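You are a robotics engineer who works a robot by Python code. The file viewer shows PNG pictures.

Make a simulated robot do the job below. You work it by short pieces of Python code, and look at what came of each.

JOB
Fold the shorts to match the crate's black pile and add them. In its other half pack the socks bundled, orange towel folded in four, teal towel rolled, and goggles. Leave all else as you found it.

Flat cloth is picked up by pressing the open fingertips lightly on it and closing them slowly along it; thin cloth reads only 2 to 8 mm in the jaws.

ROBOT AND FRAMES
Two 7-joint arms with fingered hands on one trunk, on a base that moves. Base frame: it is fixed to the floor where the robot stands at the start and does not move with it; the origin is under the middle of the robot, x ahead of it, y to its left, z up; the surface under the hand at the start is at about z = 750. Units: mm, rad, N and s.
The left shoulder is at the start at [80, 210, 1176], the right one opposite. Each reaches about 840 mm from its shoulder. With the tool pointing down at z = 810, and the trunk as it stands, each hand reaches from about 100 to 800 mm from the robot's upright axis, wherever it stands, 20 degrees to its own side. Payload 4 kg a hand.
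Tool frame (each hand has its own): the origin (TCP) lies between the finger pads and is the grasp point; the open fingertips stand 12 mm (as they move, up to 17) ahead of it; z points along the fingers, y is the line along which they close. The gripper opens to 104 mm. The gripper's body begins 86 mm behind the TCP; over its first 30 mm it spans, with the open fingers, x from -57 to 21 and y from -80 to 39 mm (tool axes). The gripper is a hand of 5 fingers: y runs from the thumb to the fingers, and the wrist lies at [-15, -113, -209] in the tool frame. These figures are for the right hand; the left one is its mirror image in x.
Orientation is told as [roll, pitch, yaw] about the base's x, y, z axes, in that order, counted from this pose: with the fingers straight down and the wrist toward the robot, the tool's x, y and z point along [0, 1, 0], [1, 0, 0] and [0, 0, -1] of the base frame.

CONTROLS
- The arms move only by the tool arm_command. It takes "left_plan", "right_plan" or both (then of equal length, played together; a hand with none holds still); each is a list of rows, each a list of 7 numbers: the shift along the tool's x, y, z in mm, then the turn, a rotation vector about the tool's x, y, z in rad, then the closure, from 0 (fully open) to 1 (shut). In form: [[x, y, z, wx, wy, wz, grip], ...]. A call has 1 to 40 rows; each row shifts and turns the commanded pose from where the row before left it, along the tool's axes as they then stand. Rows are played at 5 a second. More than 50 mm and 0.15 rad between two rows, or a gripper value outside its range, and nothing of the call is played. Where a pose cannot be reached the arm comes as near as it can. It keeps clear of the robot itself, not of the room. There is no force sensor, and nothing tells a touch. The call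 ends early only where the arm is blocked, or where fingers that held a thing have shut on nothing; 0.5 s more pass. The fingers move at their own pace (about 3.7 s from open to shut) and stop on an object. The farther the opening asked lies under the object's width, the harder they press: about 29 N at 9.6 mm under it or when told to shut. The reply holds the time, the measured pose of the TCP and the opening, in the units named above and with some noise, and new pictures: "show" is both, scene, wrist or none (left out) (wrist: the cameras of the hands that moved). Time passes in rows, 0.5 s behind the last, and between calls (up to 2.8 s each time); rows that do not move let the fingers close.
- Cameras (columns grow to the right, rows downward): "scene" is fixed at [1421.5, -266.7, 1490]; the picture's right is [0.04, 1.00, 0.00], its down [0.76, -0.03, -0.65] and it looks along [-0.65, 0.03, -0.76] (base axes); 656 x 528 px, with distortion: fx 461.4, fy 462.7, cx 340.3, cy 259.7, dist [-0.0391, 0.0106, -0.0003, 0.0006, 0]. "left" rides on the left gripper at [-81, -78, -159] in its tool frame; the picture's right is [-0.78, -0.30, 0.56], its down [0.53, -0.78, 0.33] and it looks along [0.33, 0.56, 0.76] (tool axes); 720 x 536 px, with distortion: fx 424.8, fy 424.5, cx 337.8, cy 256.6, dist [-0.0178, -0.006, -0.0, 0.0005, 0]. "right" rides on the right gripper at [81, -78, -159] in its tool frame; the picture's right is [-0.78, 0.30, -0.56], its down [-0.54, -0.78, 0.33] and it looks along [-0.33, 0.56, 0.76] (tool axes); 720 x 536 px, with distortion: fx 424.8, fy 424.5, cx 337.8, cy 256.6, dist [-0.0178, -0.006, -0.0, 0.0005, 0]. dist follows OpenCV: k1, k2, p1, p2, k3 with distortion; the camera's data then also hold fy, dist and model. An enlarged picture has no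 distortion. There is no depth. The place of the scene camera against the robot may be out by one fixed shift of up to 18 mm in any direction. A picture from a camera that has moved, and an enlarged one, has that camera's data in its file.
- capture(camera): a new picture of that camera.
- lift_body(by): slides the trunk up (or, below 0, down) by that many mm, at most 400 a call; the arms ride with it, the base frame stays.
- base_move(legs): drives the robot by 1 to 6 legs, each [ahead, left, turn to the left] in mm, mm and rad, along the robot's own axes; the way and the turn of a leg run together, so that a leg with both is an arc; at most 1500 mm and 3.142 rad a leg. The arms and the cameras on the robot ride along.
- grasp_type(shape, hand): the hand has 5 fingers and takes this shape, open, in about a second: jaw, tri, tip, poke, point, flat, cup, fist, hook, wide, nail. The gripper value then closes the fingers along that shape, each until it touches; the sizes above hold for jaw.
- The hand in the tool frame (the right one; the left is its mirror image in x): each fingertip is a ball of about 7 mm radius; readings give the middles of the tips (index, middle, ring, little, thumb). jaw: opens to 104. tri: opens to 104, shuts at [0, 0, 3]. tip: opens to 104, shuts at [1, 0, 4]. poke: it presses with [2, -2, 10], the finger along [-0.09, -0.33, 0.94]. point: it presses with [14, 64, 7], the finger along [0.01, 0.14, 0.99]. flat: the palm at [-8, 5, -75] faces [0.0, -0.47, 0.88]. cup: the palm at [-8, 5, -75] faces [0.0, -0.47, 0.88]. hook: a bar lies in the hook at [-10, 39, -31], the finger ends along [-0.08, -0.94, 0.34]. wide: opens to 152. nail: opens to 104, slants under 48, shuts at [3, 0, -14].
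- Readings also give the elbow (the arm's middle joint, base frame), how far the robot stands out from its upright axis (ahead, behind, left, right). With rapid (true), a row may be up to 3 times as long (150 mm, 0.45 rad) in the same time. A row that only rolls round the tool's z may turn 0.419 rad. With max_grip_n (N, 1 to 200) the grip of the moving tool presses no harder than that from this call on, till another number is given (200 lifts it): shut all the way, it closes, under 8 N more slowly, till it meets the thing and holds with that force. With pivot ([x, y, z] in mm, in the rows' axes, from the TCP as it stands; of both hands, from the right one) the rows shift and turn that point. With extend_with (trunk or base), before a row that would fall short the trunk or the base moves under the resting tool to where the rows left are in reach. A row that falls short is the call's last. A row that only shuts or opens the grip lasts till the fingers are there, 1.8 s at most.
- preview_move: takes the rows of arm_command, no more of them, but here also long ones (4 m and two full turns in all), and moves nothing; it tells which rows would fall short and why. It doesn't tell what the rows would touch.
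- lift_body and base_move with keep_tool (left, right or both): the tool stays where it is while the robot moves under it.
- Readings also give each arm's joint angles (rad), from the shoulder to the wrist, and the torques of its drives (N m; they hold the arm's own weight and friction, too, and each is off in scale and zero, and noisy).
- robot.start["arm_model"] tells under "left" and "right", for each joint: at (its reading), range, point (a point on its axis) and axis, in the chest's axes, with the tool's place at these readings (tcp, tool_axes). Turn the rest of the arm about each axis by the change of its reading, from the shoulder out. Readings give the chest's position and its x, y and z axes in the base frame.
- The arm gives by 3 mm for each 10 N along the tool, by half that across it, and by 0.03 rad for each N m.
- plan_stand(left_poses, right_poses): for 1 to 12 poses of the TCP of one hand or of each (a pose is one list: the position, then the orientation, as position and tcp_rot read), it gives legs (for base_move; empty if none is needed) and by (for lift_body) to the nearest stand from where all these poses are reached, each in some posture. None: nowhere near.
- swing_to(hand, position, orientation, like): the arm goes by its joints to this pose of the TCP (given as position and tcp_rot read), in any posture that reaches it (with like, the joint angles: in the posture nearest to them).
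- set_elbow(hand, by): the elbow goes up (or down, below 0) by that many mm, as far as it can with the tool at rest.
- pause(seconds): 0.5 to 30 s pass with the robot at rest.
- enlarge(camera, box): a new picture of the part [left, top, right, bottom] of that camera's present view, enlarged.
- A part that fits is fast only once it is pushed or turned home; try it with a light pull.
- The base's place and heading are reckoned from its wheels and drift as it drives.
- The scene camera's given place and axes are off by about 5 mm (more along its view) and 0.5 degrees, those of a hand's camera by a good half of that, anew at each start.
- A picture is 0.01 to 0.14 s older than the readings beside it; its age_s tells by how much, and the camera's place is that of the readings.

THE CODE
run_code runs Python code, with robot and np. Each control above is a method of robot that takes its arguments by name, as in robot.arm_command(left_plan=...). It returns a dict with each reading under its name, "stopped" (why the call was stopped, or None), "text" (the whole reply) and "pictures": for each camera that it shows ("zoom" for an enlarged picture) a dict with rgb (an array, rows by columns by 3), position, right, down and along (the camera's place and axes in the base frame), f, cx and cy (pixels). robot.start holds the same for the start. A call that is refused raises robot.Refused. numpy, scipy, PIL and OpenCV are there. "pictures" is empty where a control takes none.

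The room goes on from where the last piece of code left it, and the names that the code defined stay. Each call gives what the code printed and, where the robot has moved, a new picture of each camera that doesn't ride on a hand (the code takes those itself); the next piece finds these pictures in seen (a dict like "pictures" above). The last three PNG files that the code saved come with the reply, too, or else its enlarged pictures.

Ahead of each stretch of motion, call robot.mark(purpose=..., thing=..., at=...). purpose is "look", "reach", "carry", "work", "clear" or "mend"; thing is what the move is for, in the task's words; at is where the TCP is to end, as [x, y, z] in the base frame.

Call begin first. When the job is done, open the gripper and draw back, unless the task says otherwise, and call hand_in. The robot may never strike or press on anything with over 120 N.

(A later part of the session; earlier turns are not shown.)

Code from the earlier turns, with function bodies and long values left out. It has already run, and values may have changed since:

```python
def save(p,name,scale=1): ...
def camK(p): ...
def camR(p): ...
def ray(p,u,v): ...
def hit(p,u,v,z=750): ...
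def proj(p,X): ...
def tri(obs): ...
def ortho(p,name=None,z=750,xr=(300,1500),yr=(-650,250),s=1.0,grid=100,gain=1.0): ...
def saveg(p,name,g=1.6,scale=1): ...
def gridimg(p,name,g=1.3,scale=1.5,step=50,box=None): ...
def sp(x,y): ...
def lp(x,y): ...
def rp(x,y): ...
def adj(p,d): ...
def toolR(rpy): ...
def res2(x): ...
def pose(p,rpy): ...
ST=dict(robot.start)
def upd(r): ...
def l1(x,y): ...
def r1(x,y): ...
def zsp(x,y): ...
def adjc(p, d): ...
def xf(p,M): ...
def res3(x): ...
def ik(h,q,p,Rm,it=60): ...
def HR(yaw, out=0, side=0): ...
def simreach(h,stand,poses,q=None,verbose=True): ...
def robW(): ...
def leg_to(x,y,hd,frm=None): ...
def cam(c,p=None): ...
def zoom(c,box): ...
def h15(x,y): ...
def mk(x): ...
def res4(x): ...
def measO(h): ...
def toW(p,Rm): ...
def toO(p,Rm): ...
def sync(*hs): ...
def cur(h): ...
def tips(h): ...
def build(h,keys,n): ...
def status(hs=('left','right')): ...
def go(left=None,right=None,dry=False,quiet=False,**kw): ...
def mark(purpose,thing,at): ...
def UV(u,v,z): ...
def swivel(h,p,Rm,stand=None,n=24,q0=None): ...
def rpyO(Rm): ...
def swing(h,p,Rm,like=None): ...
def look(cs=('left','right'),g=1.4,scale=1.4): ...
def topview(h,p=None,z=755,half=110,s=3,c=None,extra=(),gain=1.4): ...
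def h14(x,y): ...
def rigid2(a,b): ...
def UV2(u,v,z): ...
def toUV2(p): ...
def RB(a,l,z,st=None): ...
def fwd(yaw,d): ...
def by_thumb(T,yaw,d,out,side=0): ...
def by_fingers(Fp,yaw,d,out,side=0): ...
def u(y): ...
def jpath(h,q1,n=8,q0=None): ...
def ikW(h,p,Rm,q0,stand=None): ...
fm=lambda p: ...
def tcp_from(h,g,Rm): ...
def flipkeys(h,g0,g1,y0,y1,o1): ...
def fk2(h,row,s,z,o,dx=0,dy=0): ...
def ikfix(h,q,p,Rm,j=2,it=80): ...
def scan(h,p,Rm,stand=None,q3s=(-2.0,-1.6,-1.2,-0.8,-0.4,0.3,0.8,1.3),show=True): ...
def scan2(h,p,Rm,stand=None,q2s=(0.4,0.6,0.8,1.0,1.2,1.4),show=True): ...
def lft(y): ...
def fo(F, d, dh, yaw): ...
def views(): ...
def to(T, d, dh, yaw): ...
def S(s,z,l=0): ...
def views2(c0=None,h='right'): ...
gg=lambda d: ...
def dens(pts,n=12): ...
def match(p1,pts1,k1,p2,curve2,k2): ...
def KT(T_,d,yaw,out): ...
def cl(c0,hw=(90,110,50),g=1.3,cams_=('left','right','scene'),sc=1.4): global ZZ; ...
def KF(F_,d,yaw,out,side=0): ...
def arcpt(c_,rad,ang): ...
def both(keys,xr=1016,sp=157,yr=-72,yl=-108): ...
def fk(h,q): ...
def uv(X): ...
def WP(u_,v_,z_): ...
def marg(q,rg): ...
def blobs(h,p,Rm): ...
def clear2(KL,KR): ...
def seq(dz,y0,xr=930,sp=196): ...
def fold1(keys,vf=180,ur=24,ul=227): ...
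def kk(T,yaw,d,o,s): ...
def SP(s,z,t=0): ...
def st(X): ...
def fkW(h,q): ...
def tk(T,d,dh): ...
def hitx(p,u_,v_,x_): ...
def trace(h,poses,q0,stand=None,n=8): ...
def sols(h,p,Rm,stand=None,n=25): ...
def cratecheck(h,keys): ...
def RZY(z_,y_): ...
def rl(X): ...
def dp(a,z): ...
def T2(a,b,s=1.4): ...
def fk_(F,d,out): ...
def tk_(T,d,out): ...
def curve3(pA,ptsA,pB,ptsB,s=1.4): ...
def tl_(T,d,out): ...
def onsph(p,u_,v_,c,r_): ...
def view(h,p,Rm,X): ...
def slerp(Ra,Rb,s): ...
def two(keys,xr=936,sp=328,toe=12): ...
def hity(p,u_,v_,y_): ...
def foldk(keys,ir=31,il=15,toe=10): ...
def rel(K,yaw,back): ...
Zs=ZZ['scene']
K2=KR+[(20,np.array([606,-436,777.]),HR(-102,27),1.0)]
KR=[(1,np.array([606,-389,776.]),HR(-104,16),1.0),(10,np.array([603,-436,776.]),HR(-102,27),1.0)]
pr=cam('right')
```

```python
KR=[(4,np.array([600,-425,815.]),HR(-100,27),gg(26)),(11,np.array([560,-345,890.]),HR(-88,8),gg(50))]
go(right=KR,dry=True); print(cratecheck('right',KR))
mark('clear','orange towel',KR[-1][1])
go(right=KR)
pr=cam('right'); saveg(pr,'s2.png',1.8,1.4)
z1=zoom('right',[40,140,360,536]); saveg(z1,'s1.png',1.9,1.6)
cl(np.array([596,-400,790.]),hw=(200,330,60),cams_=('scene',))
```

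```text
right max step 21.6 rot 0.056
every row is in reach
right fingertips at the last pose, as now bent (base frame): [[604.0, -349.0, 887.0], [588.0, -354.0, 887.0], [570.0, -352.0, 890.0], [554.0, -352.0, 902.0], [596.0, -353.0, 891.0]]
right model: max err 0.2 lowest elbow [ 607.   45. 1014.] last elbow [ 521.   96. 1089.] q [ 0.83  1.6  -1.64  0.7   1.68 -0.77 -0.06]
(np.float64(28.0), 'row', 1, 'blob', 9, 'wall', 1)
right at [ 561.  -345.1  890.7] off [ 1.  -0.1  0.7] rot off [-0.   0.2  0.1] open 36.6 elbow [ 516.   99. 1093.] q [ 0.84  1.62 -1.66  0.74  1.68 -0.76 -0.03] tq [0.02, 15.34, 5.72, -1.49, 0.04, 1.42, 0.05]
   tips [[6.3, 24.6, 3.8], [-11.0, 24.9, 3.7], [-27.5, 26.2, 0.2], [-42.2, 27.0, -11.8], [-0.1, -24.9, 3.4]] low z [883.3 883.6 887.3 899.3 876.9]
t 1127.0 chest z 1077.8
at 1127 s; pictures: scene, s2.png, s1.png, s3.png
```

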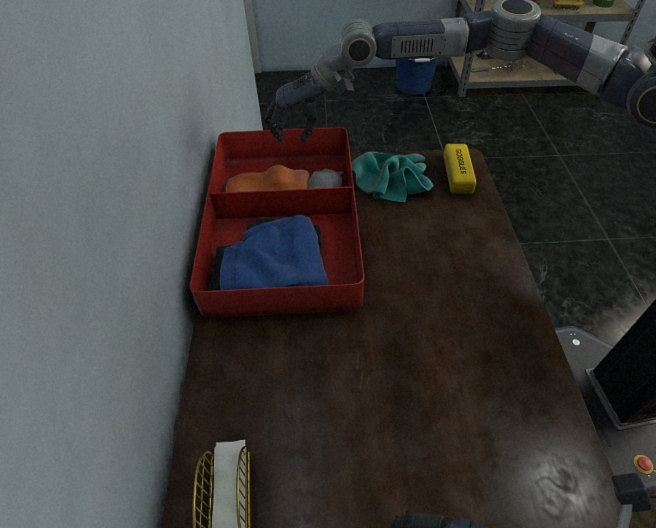

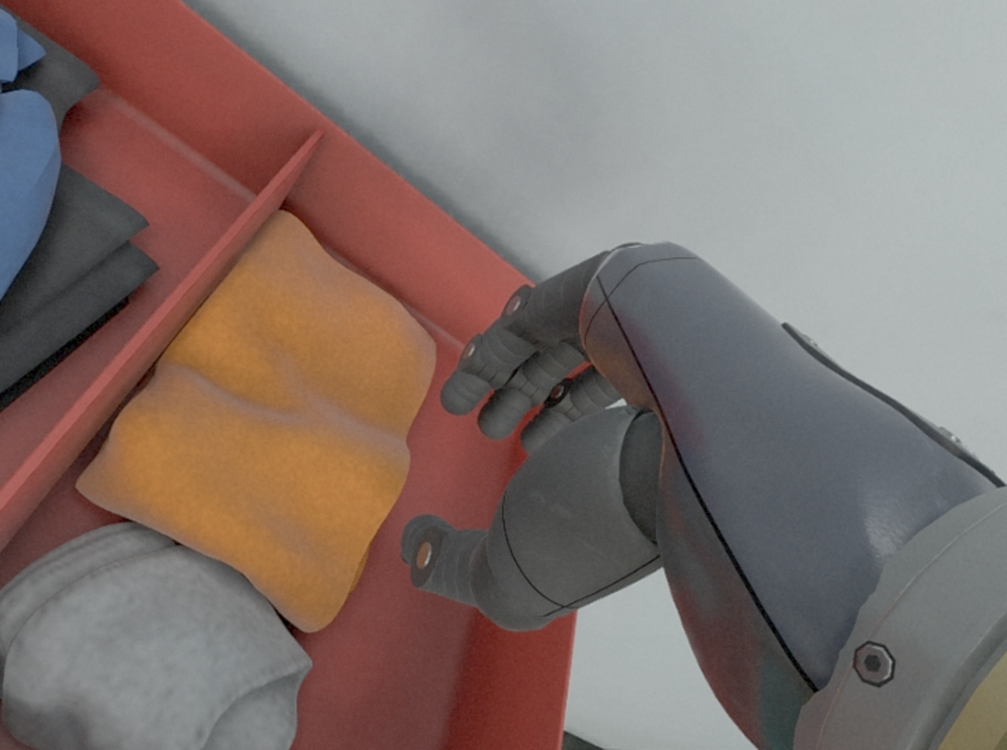

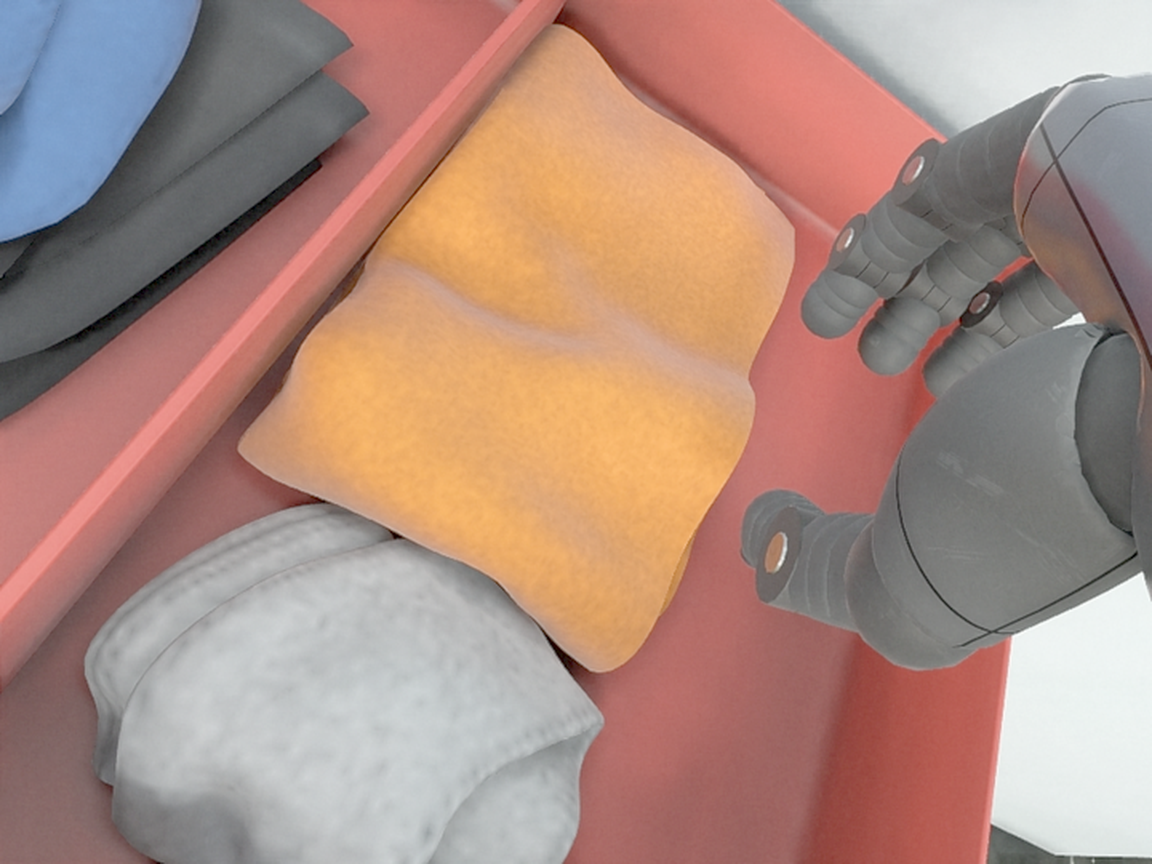

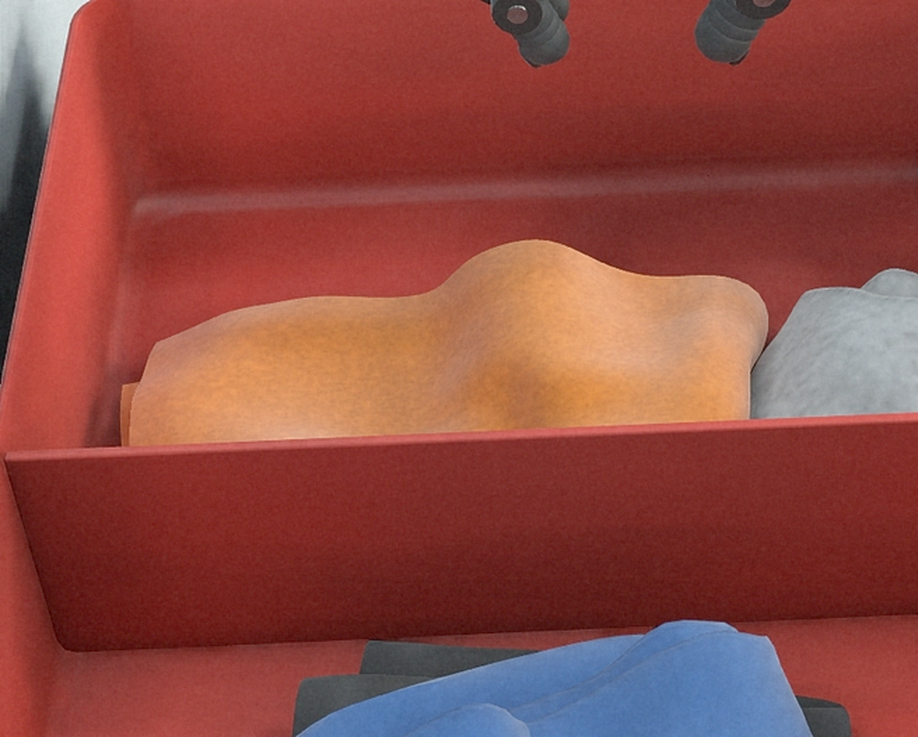

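```python
KR=[(11,np.array([535,-235,915.]),HR(-48,40),gg(56))]
go(right=KR,dry=True); print(cratecheck('right',KR))
print(view('right',KR[0][1],KR[0][2],(540,-490,765)),view('right',KR[0][1],KR[0][2],(540,-330,765)))
```

```text
right max step 10.5 rot 0.081
every row is in reach
right fingertips at the last pose, as now bent (base frame): [[588.0, -252.0, 928.0], [576.0, -264.0, 928.0], [563.0, -274.0, 932.0], [547.0, -279.0, 942.0], [557.0, -228.0, 897.0]]
right model: max err 0.0 lowest elbow [475. 201. 963.] last elbow [475. 201. 963.] q [ 1.22  1.21 -1.07  0.83  2.25 -1.17 -1.37]
(np.float64(73.9), 'row', 11, 'blob', 0, 'wall', 2)
(347, 410, 457) (258, 464, 312)
at 1127 s; pictures: scene
```

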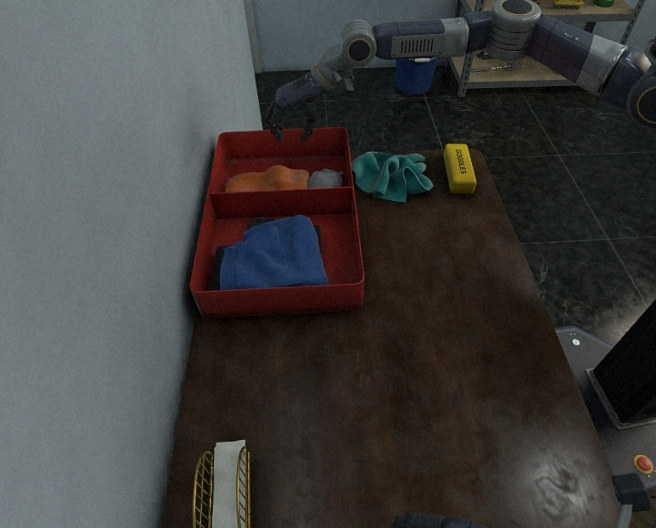

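```python
for p_,yw,o in [((430,-260,900),-70,35),((440,-270,890),-65,30),((420,-280,880),-70,30),((450,-260,900),-60,20),((420,-270,880),-62,25)]:
    Rm=HR(yw,o); p_=np.array(p_,float); c=p_+Rm@np.array([81,-78,-159.])
    print(p_,yw,o,view('right',p_,Rm,(540,-490,765)),view('right',p_,Rm,(540,-330,765)),c.round(),round(ikW('right',p_,Rm,ST['right_joint angles'])[1],1))
```

```text
[ 430. -260.  900.] -70 35 (219, 262, 451) (114, 318, 298) [453. -87. 986.] 0.0
[ 440. -270.  890.] -65 30 (258, 255, 448) (148, 307, 301) [ 451. -102.  989.] 0.0
[ 420. -280.  880.] -70 30 (226, 226, 427) (107, 282, 279) [ 446. -114.  979.] 0.0
[ 450. -260.  900.] -60 20 (305, 240, 466) (195, 289, 331) [ 456. -109. 1023.] 0.2
[ 420. -270.  880.] -62 25 (273, 223, 450) (156, 262, 308) [ 427. -110.  991.] 0.0
at 1127 s; pictures: none, as the robot has not moved
```

```python
KR=[(10,np.array([430,-255,895.]),HR(-70,32),gg(56))]
go(right=KR,dry=True); print(cratecheck('right',KR))
mark('look','orange towel',KR[-1][1])
go(right=KR)
pr=cam('right'); saveg(pr,'s2.png',1.8,1.4)
z1=zoom('right',[70,170,290,335]); saveg(z1,'s1.png',2.0,1.6)
```

```text
right max step 15.8 rot 0.052
every row is in reach
right fingertips at the last pose, as now bent (base frame): [[478.0, -284.0, 905.0], [462.0, -290.0, 905.0], [447.0, -295.0, 909.0], [431.0, -295.0, 920.0], [457.0, -246.0, 880.0]]
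right model: max err 0.0 lowest elbow [463. 210. 984.] last elbow [463. 210. 984.] q [ 1.27  1.28 -1.15  0.76  2.11 -0.9  -1.17]
(np.float64(52.4), 'row', 8, 'blob', 0, 'wall', 0)
right at [ 430.6 -254.6  895.8] off [0.6 0.4 0.8] rot off [ 0.2  0.2 -0.1] open 42.1 elbow [461. 213. 984.] q [ 1.28  1.28 -1.15  0.79  2.09 -0.9  -1.16] tq [0.06, 14.98, 5.46, 4.32, 0.6, 0.86, 0.06]
   tips [[5.6, 27.9, 4.4], [-10.8, 28.1, 3.5], [-28.0, 27.7, -0.3], [-41.8, 30.1, -11.8], [-0.3, -28.1, 2.6]] low z [899.8 900.7 903.7 914.8 871.8]
t 1129.5 chest z 1078.6
at 1129 s; pictures: scene, s2.png, s1.png
```

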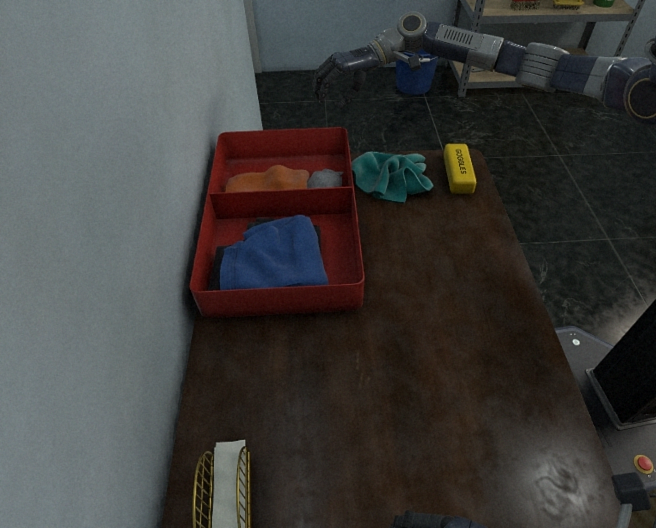

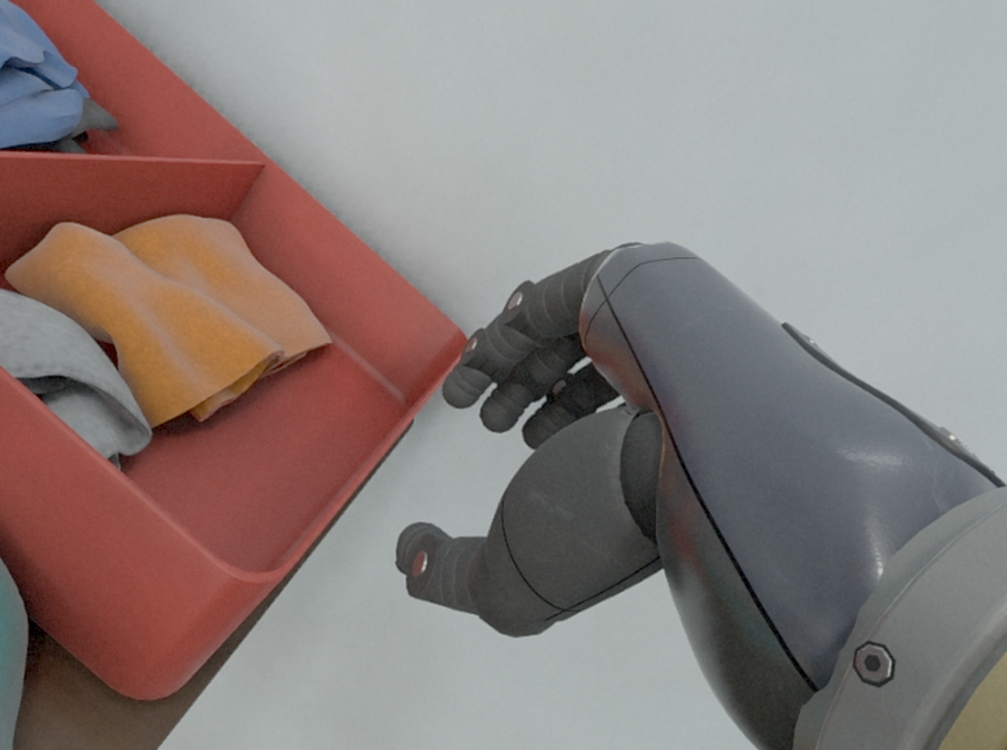

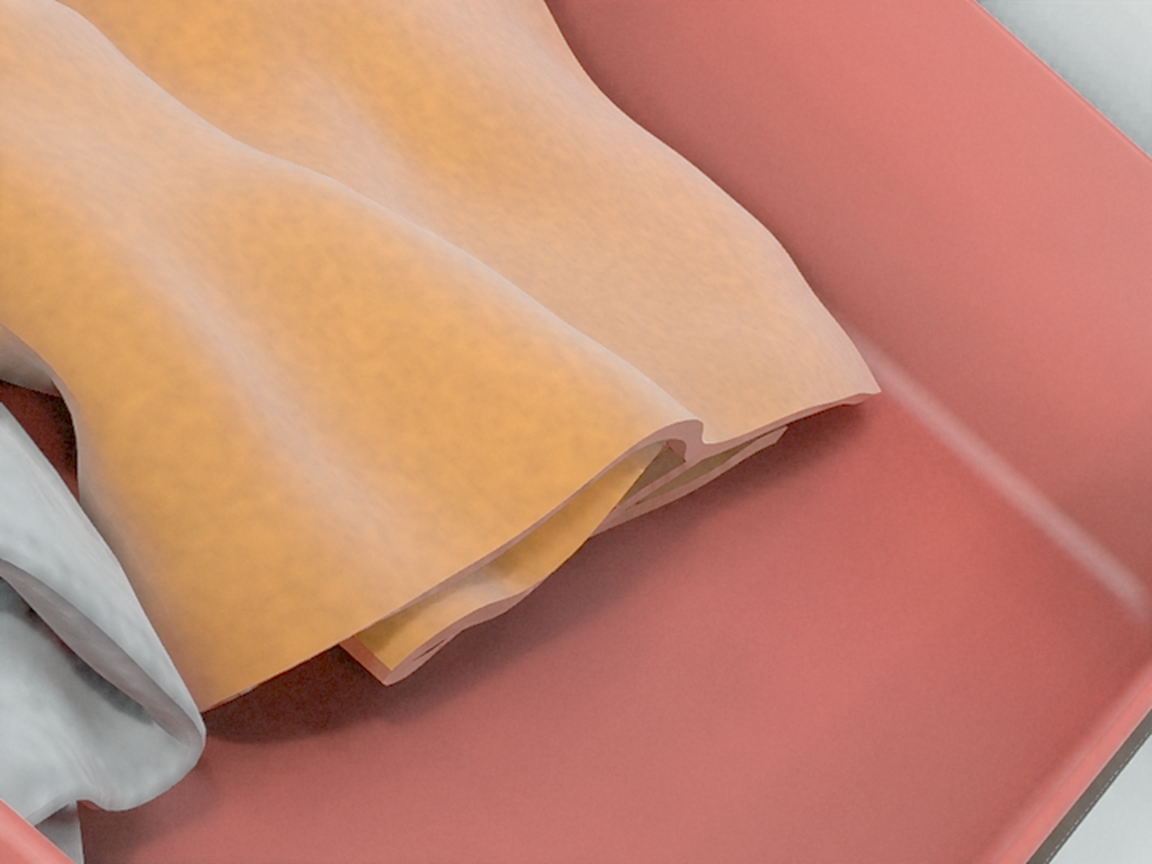

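```python
for nm,(a,b,zz) in dict(topcorner=(880,392,765),lowend=(785,432,757),lowmid=(592,536,756),innerfold=(388,683,757),outerfold=(205,710,770),hump=(692,422,790)).items():
    print(nm,hit(z1,a/1.6,b/1.6,zz).round())
zs=zoom('scene',[215,160,275,200]); saveg(zs,'s3.png',1.9,1.4)
print(tri([(z1,880/1.6,392/1.6),(Zs if False else ZZ['scene'],155/1.4,342/1.4)]))
z2=zoom('right',[170,232,250,292]); saveg(z2,'s1.png',2.3,1.6)
```

```text
topcorner [ 536. -498.  765.]
lowend [ 541. -474.  757.]
lowmid [ 542. -407.  756.]
innerfold [ 536. -346.  757.]
outerfold [ 541. -306.  770.]
hump [ 538. -402.  790.]
(array([ 537.51172808, -505.71410433,  760.2323618 ]), [np.float64(0.5989020395513607), np.float64(0.598902039551483)])
at 1129 s; pictures: s3.png, s1.png
```

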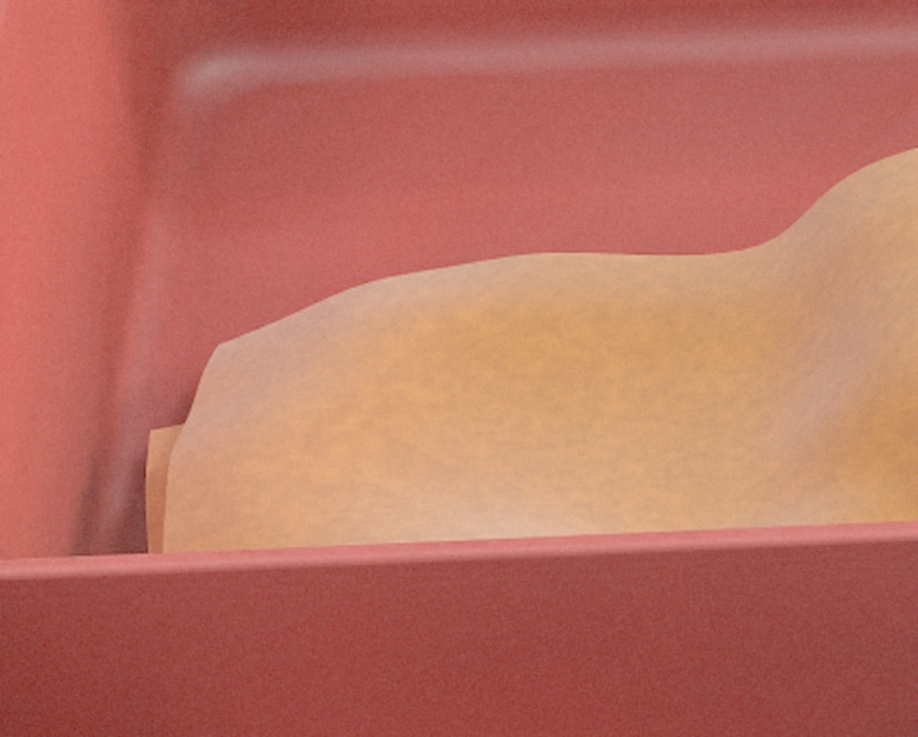

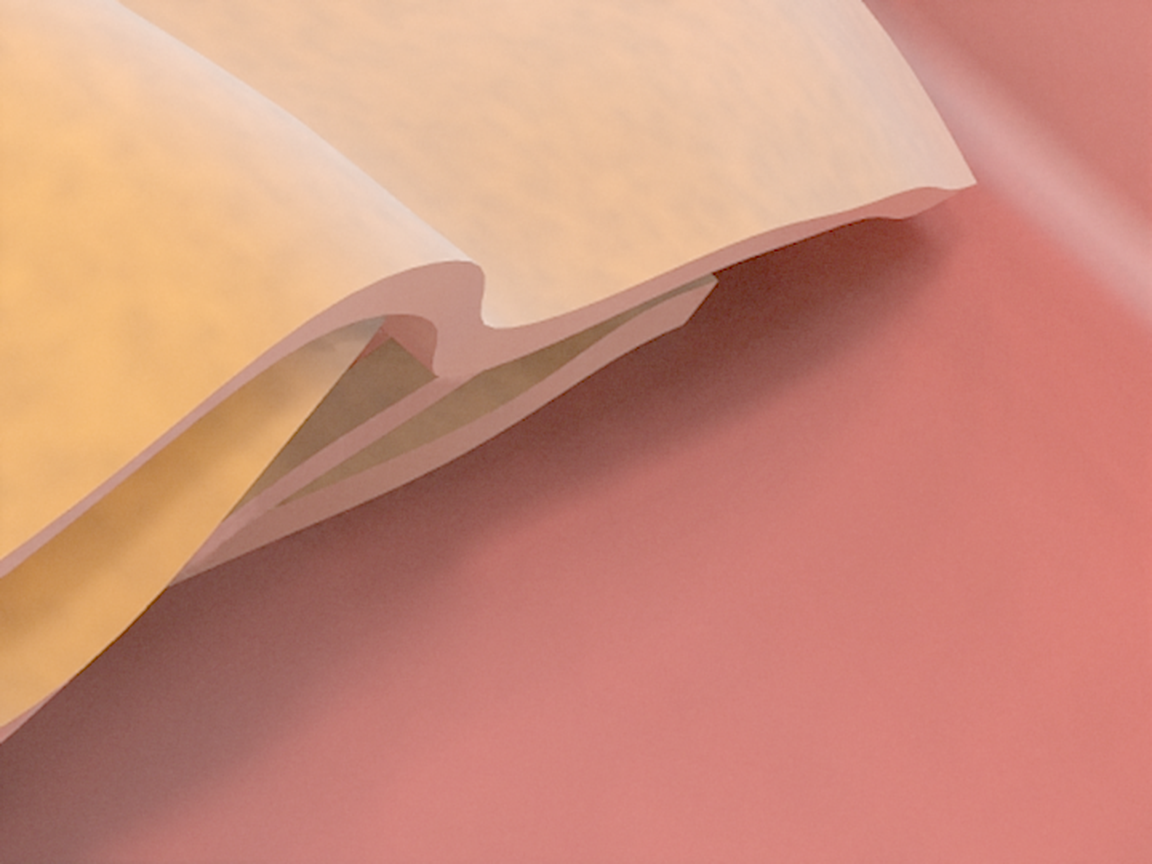

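```python
zt=zoom('scene',[345,140,445,215]); saveg(zt,'s1.png',1.8,1.8)
r=upd(robot.capture(camera='scene'))
```

```text
at 1129 s; pictures: s1.png
```

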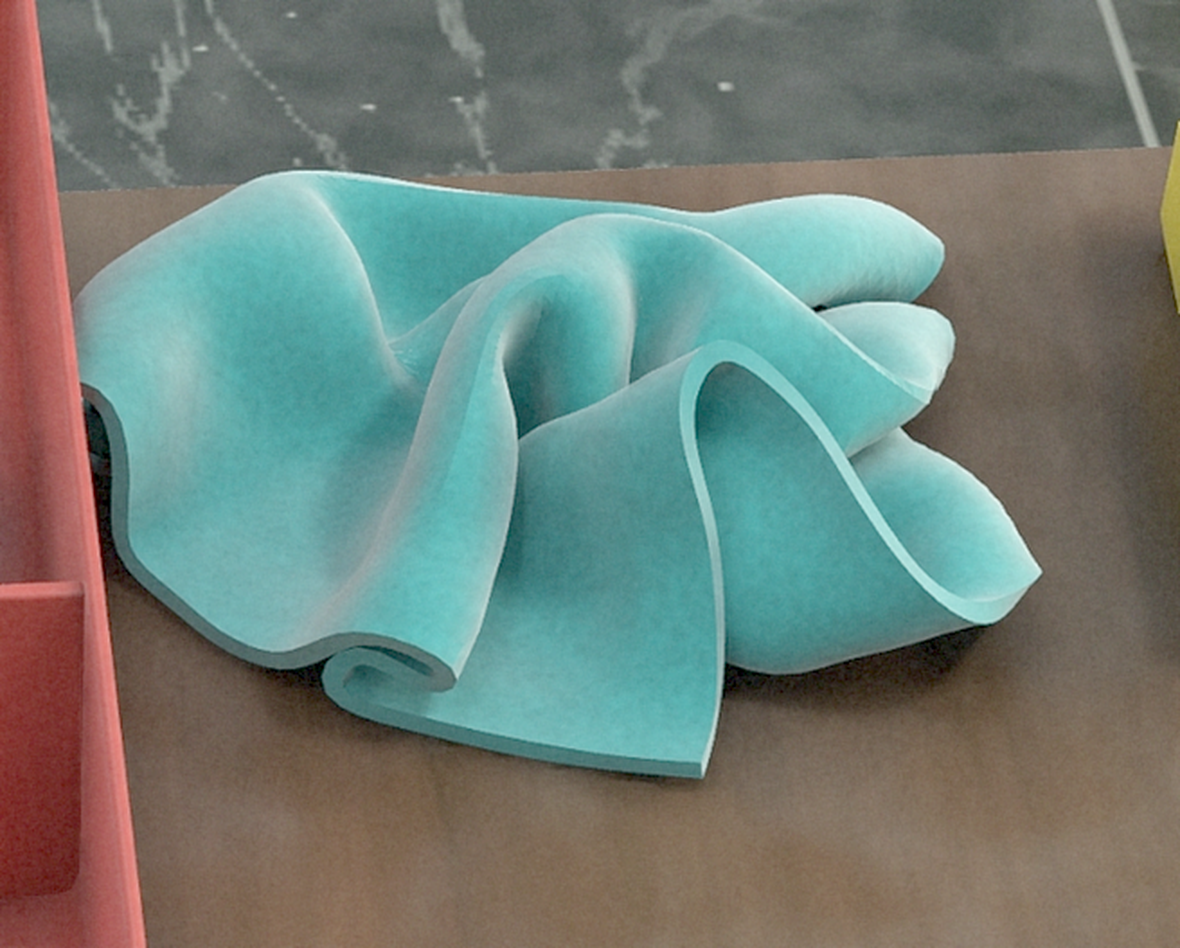

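```python
mark('reach','teal towel',[620,-100,770])
r=upd(robot.lift_body(by=110)); sync()
KR=[(14,np.array([640,-30,905.]),HR(-100,5),gg(66))]
go(right=KR,dry=True)
print([view('right',KR[0][1],KR[0][2],X) for X in [(642,-93,755),(450,-30,760),(450,-200,760),(600,-200,760),(595,-20,770)]])
```

```text
right max step 23.1 rot 0.050
every row is in reach
right fingertips at the last pose, as now bent (base frame): [[669.0, -61.0, 904.0], [652.0, -59.0, 904.0], [635.0, -56.0, 908.0], [621.0, -55.0, 920.0], [671.0, -5.0, 900.0]]
right model: max err 0.2 lowest elbow [ 455.  235. 1092.] last elbow [ 441.  320. 1105.] q [ 1.66  1.27 -1.83  2.19  0.56 -1.1   1.03]
[(229, 310, 332), (414, 448, 376), (415, 282, 471), (300, 223, 406), (273, 420, 301)]
at 1131 s; pictures: scene
```

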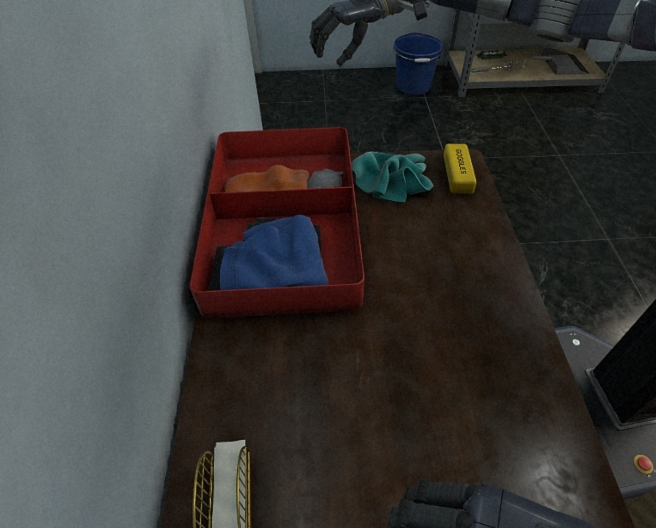

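```python
status()
print(KR)
p=cam('scene'); saveg(p,'s.png',1.0,1.5)
```

```text
left at [1343.6 -187.1 1038.4] off [0. 0. 0.] rot off [0. 0. 0.] open 47.0 elbow [1412.  279. 1078.] q [ 1.08  1.22 -1.11  1.22  1.7  -0.88 -0.67] tq [0.57, 12.68, 5.23, 3.76, 0.53, 0.93, 0.03]
   tips [[-5.7, 29.6, 3.9], [11.4, 30.0, 4.3], [29.1, 31.0, 0.3], [42.5, 32.7, -11.6], [0.1, -30.4, 3.4]] low z [1041.9 1041.7 1045.6 1056.9 1014.1]
right at [ 430.6 -255.7 1004.6] off [0. 0. 0.] rot off [0. 0. 0.] open 42.1 elbow [ 460.  214. 1095.] q [ 1.28  1.28 -1.17  0.78  2.11 -0.89 -1.16] tq [0.27, 14.94, 6.34, 4.09, 0.69, 0.63, 0.04]
   tips [[5.6, 27.9, 4.4], [-10.8, 28.1, 3.5], [-28.0, 27.7, -0.3], [-41.8, 30.1, -11.8], [-0.3, -28.1, 2.6]] low z [1008.6 1009.5 1012.5 1023.6  980.6]
t 1131.4 chest z 1188.3
[(14, array([640., -30., 905.]), array([[ 0.98480775, -0.17298739, -0.01513444],
       [-0.17364818, -0.98106026, -0.08583165],
       [ 0.        ,  0.08715574, -0.9961947 ]]), 0.5)]
at 1131 s; pictures: s.png
```

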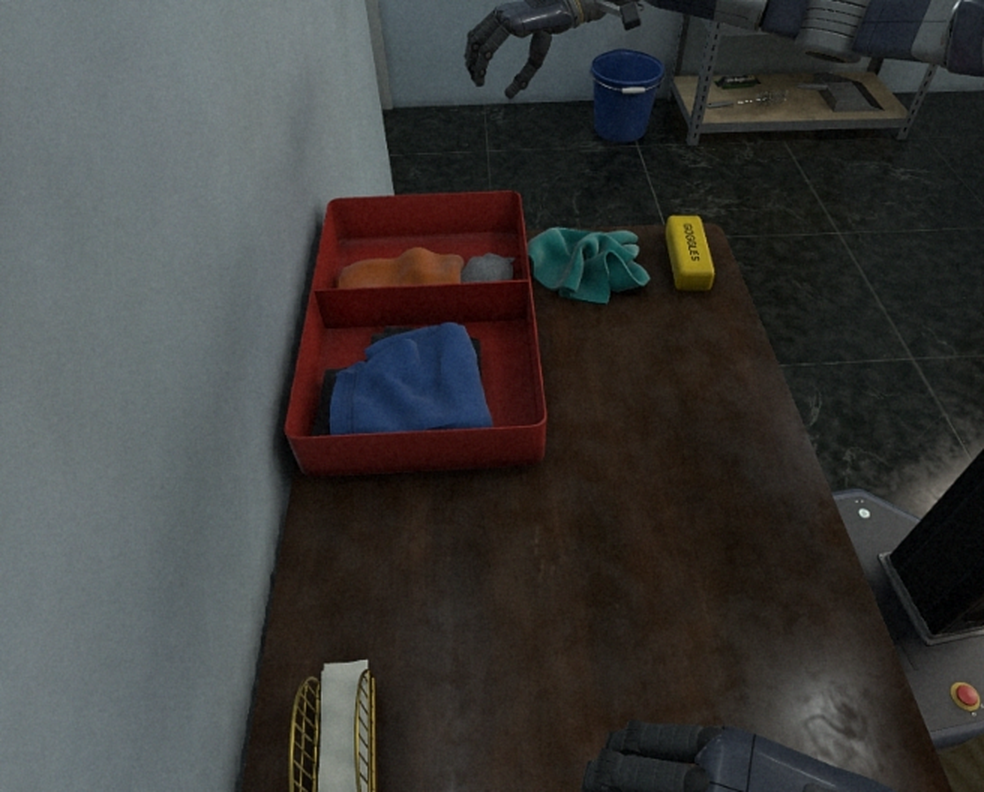

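```python
Zs=zoom('scene',[340,130,450,212]); saveg(Zs,'s1.png',1.4,1.4)
pr=cam('right'); saveg(pr,'s2.png',1.3,1.2)
pl=cam('left'); saveg(pl,'s3.png',1.3,1.2)
```

```text
at 1131 s; pictures: s1.png, s2.png, s3.png
```

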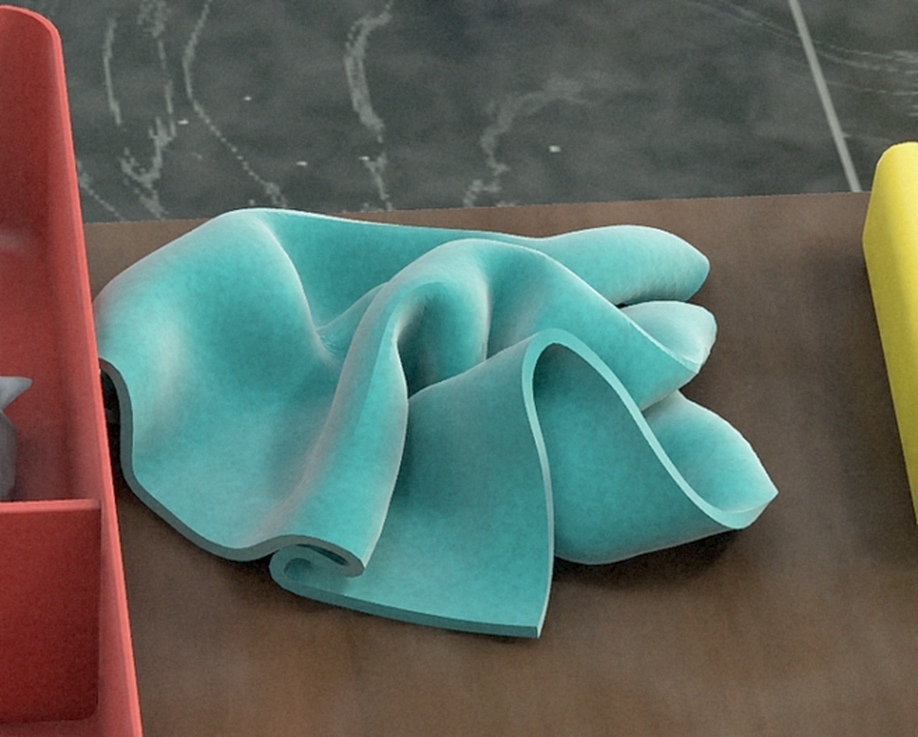

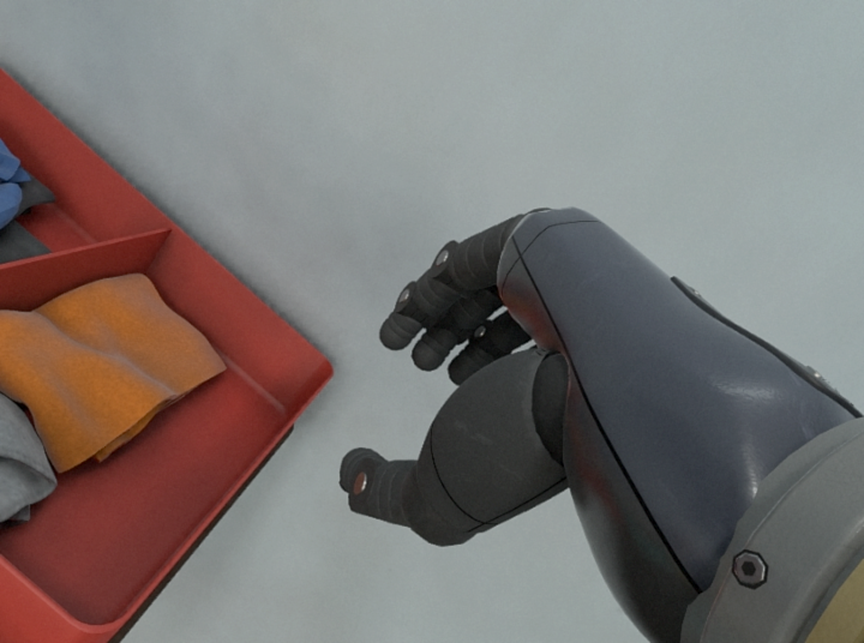

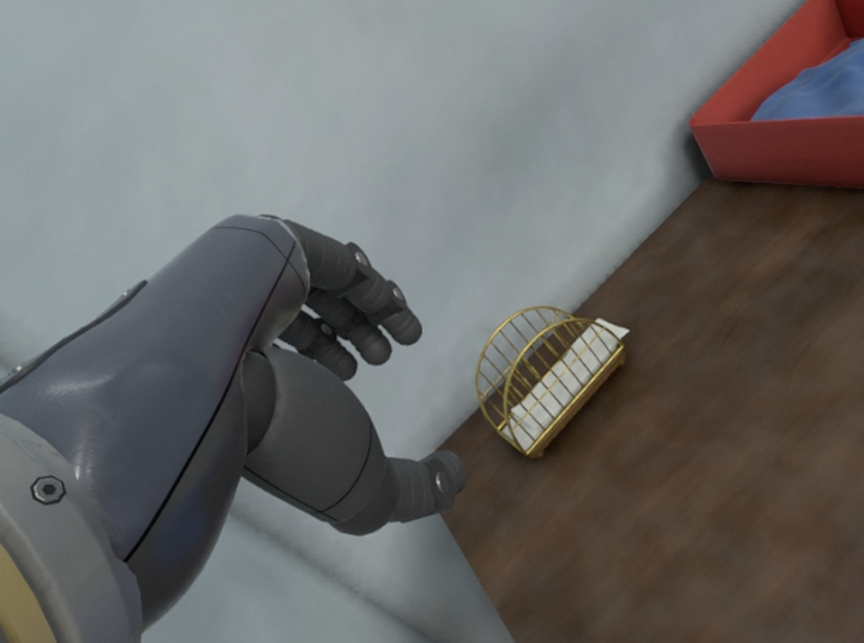

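```python
pts={'K1':(642,-93,752),'wallend':(570,-205,770),'farL':(450,-200,770),'farR':(450,-30,760),'E2end':(595,-20,765)}
for p,Rm in [((520,-110,950),HR(-90,15)),((540,-90,940),HR(-95,20)),((560,-100,930),HR(-100,25)),((540,-130,930),HR(-100,25)),((560,-120,960),HR(-100,28))]:
    print(p,{k:view('right',np.array(p,float),Rm,v) for k,v in pts.items()})
```

```text
(520, -110, 950) {'K1': (-33, 397, 255), 'wallend': (170, 304, 351), 'farL': (287, 374, 387), 'farR': (216, 616, 267), 'E2end': (-45, 565, 209)}
(540, -90, 940) {'K1': (-1, 413, 251), 'wallend': (182, 308, 355), 'farL': (299, 368, 399), 'farR': (267, 600, 276), 'E2end': (17, 576, 208)}
(560, -100, 930) {'K1': (6, 474, 228), 'wallend': (185, 336, 339), 'farL': (307, 386, 391), 'farR': (309, 633, 267), 'E2end': (54, 654, 189)}
(540, -130, 930) {'K1': (-76, 533, 196), 'wallend': (151, 360, 306), 'farL': (289, 410, 359), 'farR': (283, 704, 234), 'E2end': (-38, 765, 157)}
(560, -120, 960) {'K1': (-43, 557, 216), 'wallend': (155, 390, 330), 'farL': (283, 433, 383), 'farR': (283, 709, 255), 'E2end': (1, 764, 176)}
at 1131 s; pictures: none, as the robot has not moved
```

```python
for p,Rm in [((540,-50,930),HR(-95,12)),((560,-40,920),HR(-95,15)),((550,-30,930),HR(-95,18)),((570,-40,930),HR(-90,15))]:
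    print(p,{k:view('right',np.array(p,float),Rm,v) for k,v in pts.items()})
KR=[(10,np.array([560.,-40,925]),HR(-95,15),gg(60))]
go(right=KR,dry=True); print(cratecheck('right',KR))
```

```text
(540, -50, 930) {'K1': (66, 317, 292), 'wallend': (220, 239, 384), 'farL': (326, 302, 428), 'farR': (289, 491, 319), 'E2end': (86, 444, 253)}
(560, -40, 920) {'K1': (98, 323, 295), 'wallend': (240, 247, 392), 'farL': (342, 308, 436), 'farR': (318, 493, 322), 'E2end': (125, 446, 255)}
(550, -30, 930) {'K1': (77, 323, 299), 'wallend': (221, 251, 400), 'farL': (322, 311, 444), 'farR': (299, 490, 324), 'E2end': (104, 442, 257)}
(570, -40, 930) {'K1': (118, 330, 311), 'wallend': (257, 266, 407), 'farL': (353, 330, 443), 'farR': (318, 514, 324), 'E2end': (135, 451, 265)}
right max step 26.4 rot 0.052
every row is in reach
right fingertips at the last pose, as now bent (base frame): [[591.0, -73.0, 928.0], [574.0, -72.0, 928.0], [557.0, -70.0, 932.0], [543.0, -68.0, 944.0], [588.0, -19.0, 915.0]]
right model: max err 0.3 lowest elbow [ 454.  241. 1090.] last elbow [ 436.  369. 1222.] q [ 1.83  1.65 -2.03  2.08  0.46 -0.47  1.2 ]
(np.float64(136.2), 'row', 5, 'blob', 1, 'wall', 2)
at 1131 s; pictures: scene
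```

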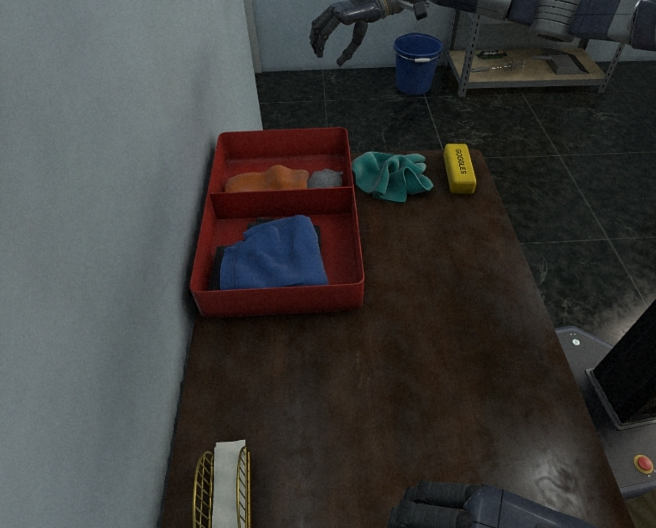

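```python
mark('reach','teal towel',[560,-40,925])
KR=[(10,np.array([555.,-45,925]),HR(-95,14),gg(60))]
go(right=KR)
pr=cam('right'); saveg(pr,'s2.png',1.3,1.3)
Zr=zoom('right',[60,200,420,500]); saveg(Zr,'s3.png',1.3,1.4)
Zs=zoom('scene',[340,130,450,212]); saveg(Zs,'s1.png',1.4,1.4)
```

```text
right at [555.5 -44.6 924.9] off [ 0.5  0.4 -0.1] rot off [-0.3 -0.1 -0.2] open 45.6 elbow [ 436.  380. 1193.] q [ 1.86  1.57 -1.95  2.07  0.63 -0.52  0.98] tq [0.27, 8.31, 6.5, 1.77, -0.35, 0.81, 0.05]
   tips [[5.8, 28.6, 3.5], [-11.0, 29.1, 3.6], [-28.3, 30.0, 0.5], [-41.3, 32.0, -12.0], [0.2, -31.1, 2.8]] low z [921.6 921.6 924.8 937.4 907.5]
t 1134.5 chest z 1187.2
at 1135 s; pictures: scene, s2.png, s3.png, s1.png
```

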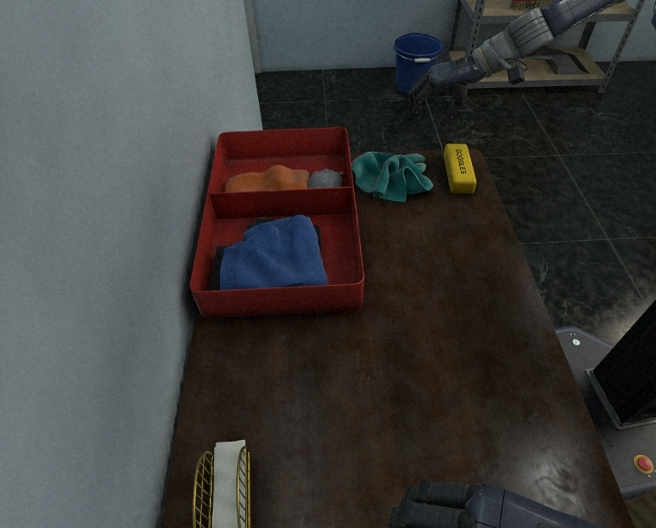

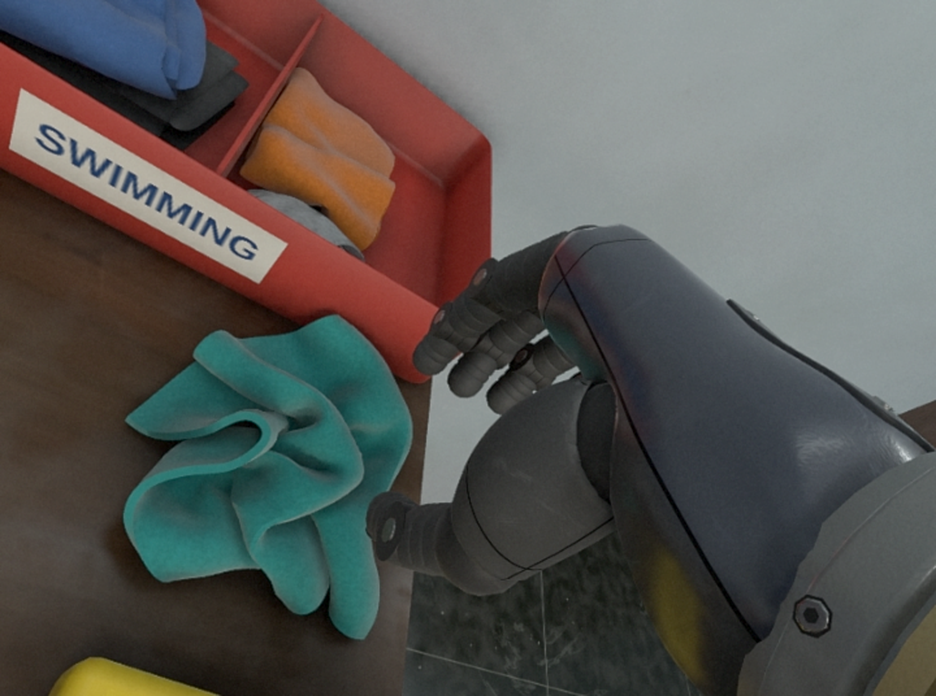

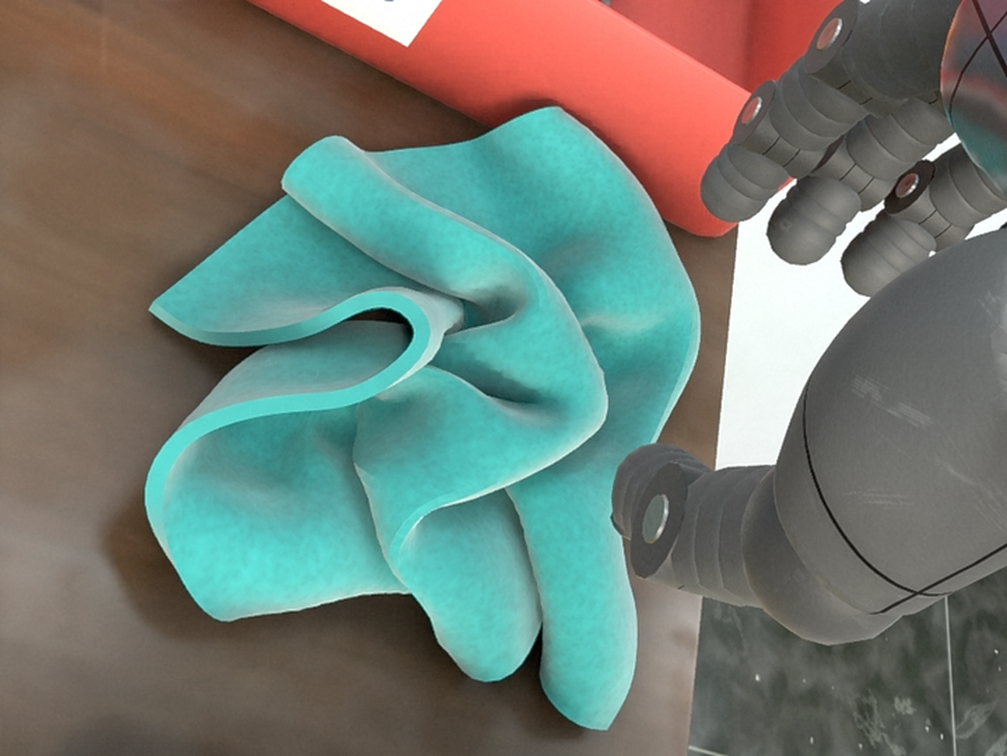

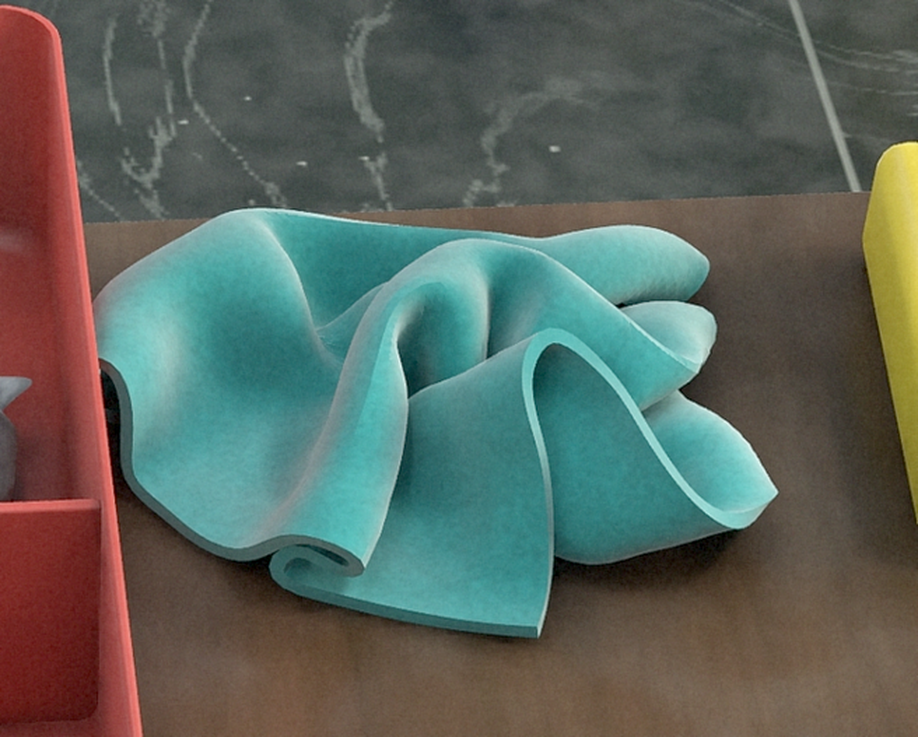

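```python
print('K1',T2((540,630),(152,308)))
cs=[(540,630),(547,580),(548,520),(543,460),(532,410),(528,370),(538,342),(557,335),(585,355),(615,385),(645,430),(675,475),(705,510),(735,522),(760,510),(776,490)]
cr=[(152,310),(180,330),(220,339),(270,336),(310,325),(345,305),(380,297),(410,308),(423,335),(412,362),(375,388),(320,400),(260,405),(205,423),(170,455),(154,495),(158,535),(185,580),(215,618)]
try:
    out=curve3(Zs,[(a/1.4,b/1.4) for a,b in cs],Zr,[(a/1.4,b/1.4) for a,b in cr]); print(out)
except Exception as e: print(e)
```

```text
K1 (array([638., -93., 757.]), array([1.1, 1.1]))
(385.7142857142857, 450.00000000000006) [ 611.6 -127.3  789.5] 10.15
(390.7142857142857, 414.28571428571433) [ 610.9 -124.4  798.5] 13.13
(391.42857142857144, 371.42857142857144) [ 609.7 -122.   808.5] 17.16
(387.8571428571429, 328.5714285714286) [ 608.3 -120.3  818. ] 21.55
(380.0, 292.8571428571429) [ 606.9 -119.8  825.2] 25.63
(377.14285714285717, 264.2857142857143) [ 606.1 -118.8  831.4] 28.54
(384.28571428571433, 244.2857142857143) [ 606.1 -116.5  836.9] 29.69
(397.8571428571429, 239.2857142857143) [ 606.8 -113.7  839.6] 28.86
(417.8571428571429, 253.57142857142858) [ 608.3 -110.9  838.8] 25.66
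(439.28571428571433, 275.0) [ 610.2 -108.1  836.5] 21.67
(460.7142857142857, 307.14285714285717) [ 612.4 -105.9  832. ] 16.67
(482.14285714285717, 339.28571428571433) [ 614.7 -103.7  827.5] 11.65
(503.5714285714286, 364.28571428571433) [ 617.  -101.   824.8] 7.29
(525.0, 372.8571428571429) [618.7 -97.6 825.7] 4.49
(542.8571428571429, 364.28571428571433) [619.6 -94.  829.9] 3.67
(554.2857142857143, 350.0) [619.9 -91.2 834.5] 3.98
None
at 1135 s; pictures: none, as the robot has not moved
```

```python
curve3(Zs,cs,Zr,cr)
print('--- other way')
curve3(Zr,cr,Zs,cs)
print('--- E1')
print(T2((358,568),(287,185)), T2((275,570),(335,140)), T2((102,365),(555,110)), T2((225,555),(420,150)))
```

```text
(540, 630) [605.3 -84.7 725.5] 0.31
(547, 580) [625.  -89.  762.2] 0.06
(548, 520) [592.6 -83.6 755.6] 0.06
(543, 460) [603.2 -89.7 786.7] 0.1
(532, 410) [597.4 -93.2 799.6] 0.18
(528, 370) [590.9 -94.4 808.4] 0.0
(538, 342) [586.  -91.6 813.9] 0.09
(557, 335) [590.4 -87.6 819.7] 0.0
(585, 355) [600.3 -81.6 820.6] 0.12
(615, 385) [607.2 -73.9 815.7] 0.17
(645, 430) [620.3 -66.9 810.5] 0.08
(675, 475) [614.7 -55.3 789.7] 0.04
(705, 510) [618.2 -46.4 780. ] 0.15
(735, 522) [612.9 -35.8 770.5] 0.02
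(760, 510) [601.2 -26.7 765.1] 0.88
(776, 490) [602.7 -23.9 773.7] 1.1
--- other way
(152, 310) [638.9 -64.1 814. ] 0.01
(180, 330) [628.5 -89.7 759.3] 0.09
(220, 339) [622.8 -65.8 809.8] 0.05
(270, 336) [608.6 -88.6 777.1] 0.1
(310, 325) [606.3 -74.6 816. ] 0.06
(345, 305) [597.4 -93.3 799.6] 0.02
(380, 297) [594.2 -86.5 821. ] 0.03
(410, 308) [584.5 -91.5 813.3] 0.5
(423, 335) [576.9 -89.7 807. ] 0.27
(412, 362) [572.9 -90.2 791.3] 0.05
(375, 388) [582.7 -73.2 801.7] 0.14
(320, 400) [586.5 -84.2 762.7] 0.23
(260, 405) [598.9 -83.7 746.7] 0.01
(205, 423) [615.3 -54.8 789.3] 0.08
(170, 455) [618.4 -47.9 782.1] 0.13
(154, 495) [617.1 -40.1 775.8] 0.06
(158, 535) [611.6 -33.7 770.5] 0.02
(185, 580) [600.3 -28.4 761.9] 0.06
(215, 618) [587.8 -25.6 750.2] 0.06
--- E1
(array([ 622., -142.,  767.]), array([0.7, 0.7])) (array([ 616., -166.,  764.]), array([2.9, 2.9])) (array([ 553., -209.,  786.]), array([1.3, 1.3])) (array([ 592., -181.,  755.]), array([8.5, 8.5]))
at 1135 s; pictures: none, as the robot has not moved
```

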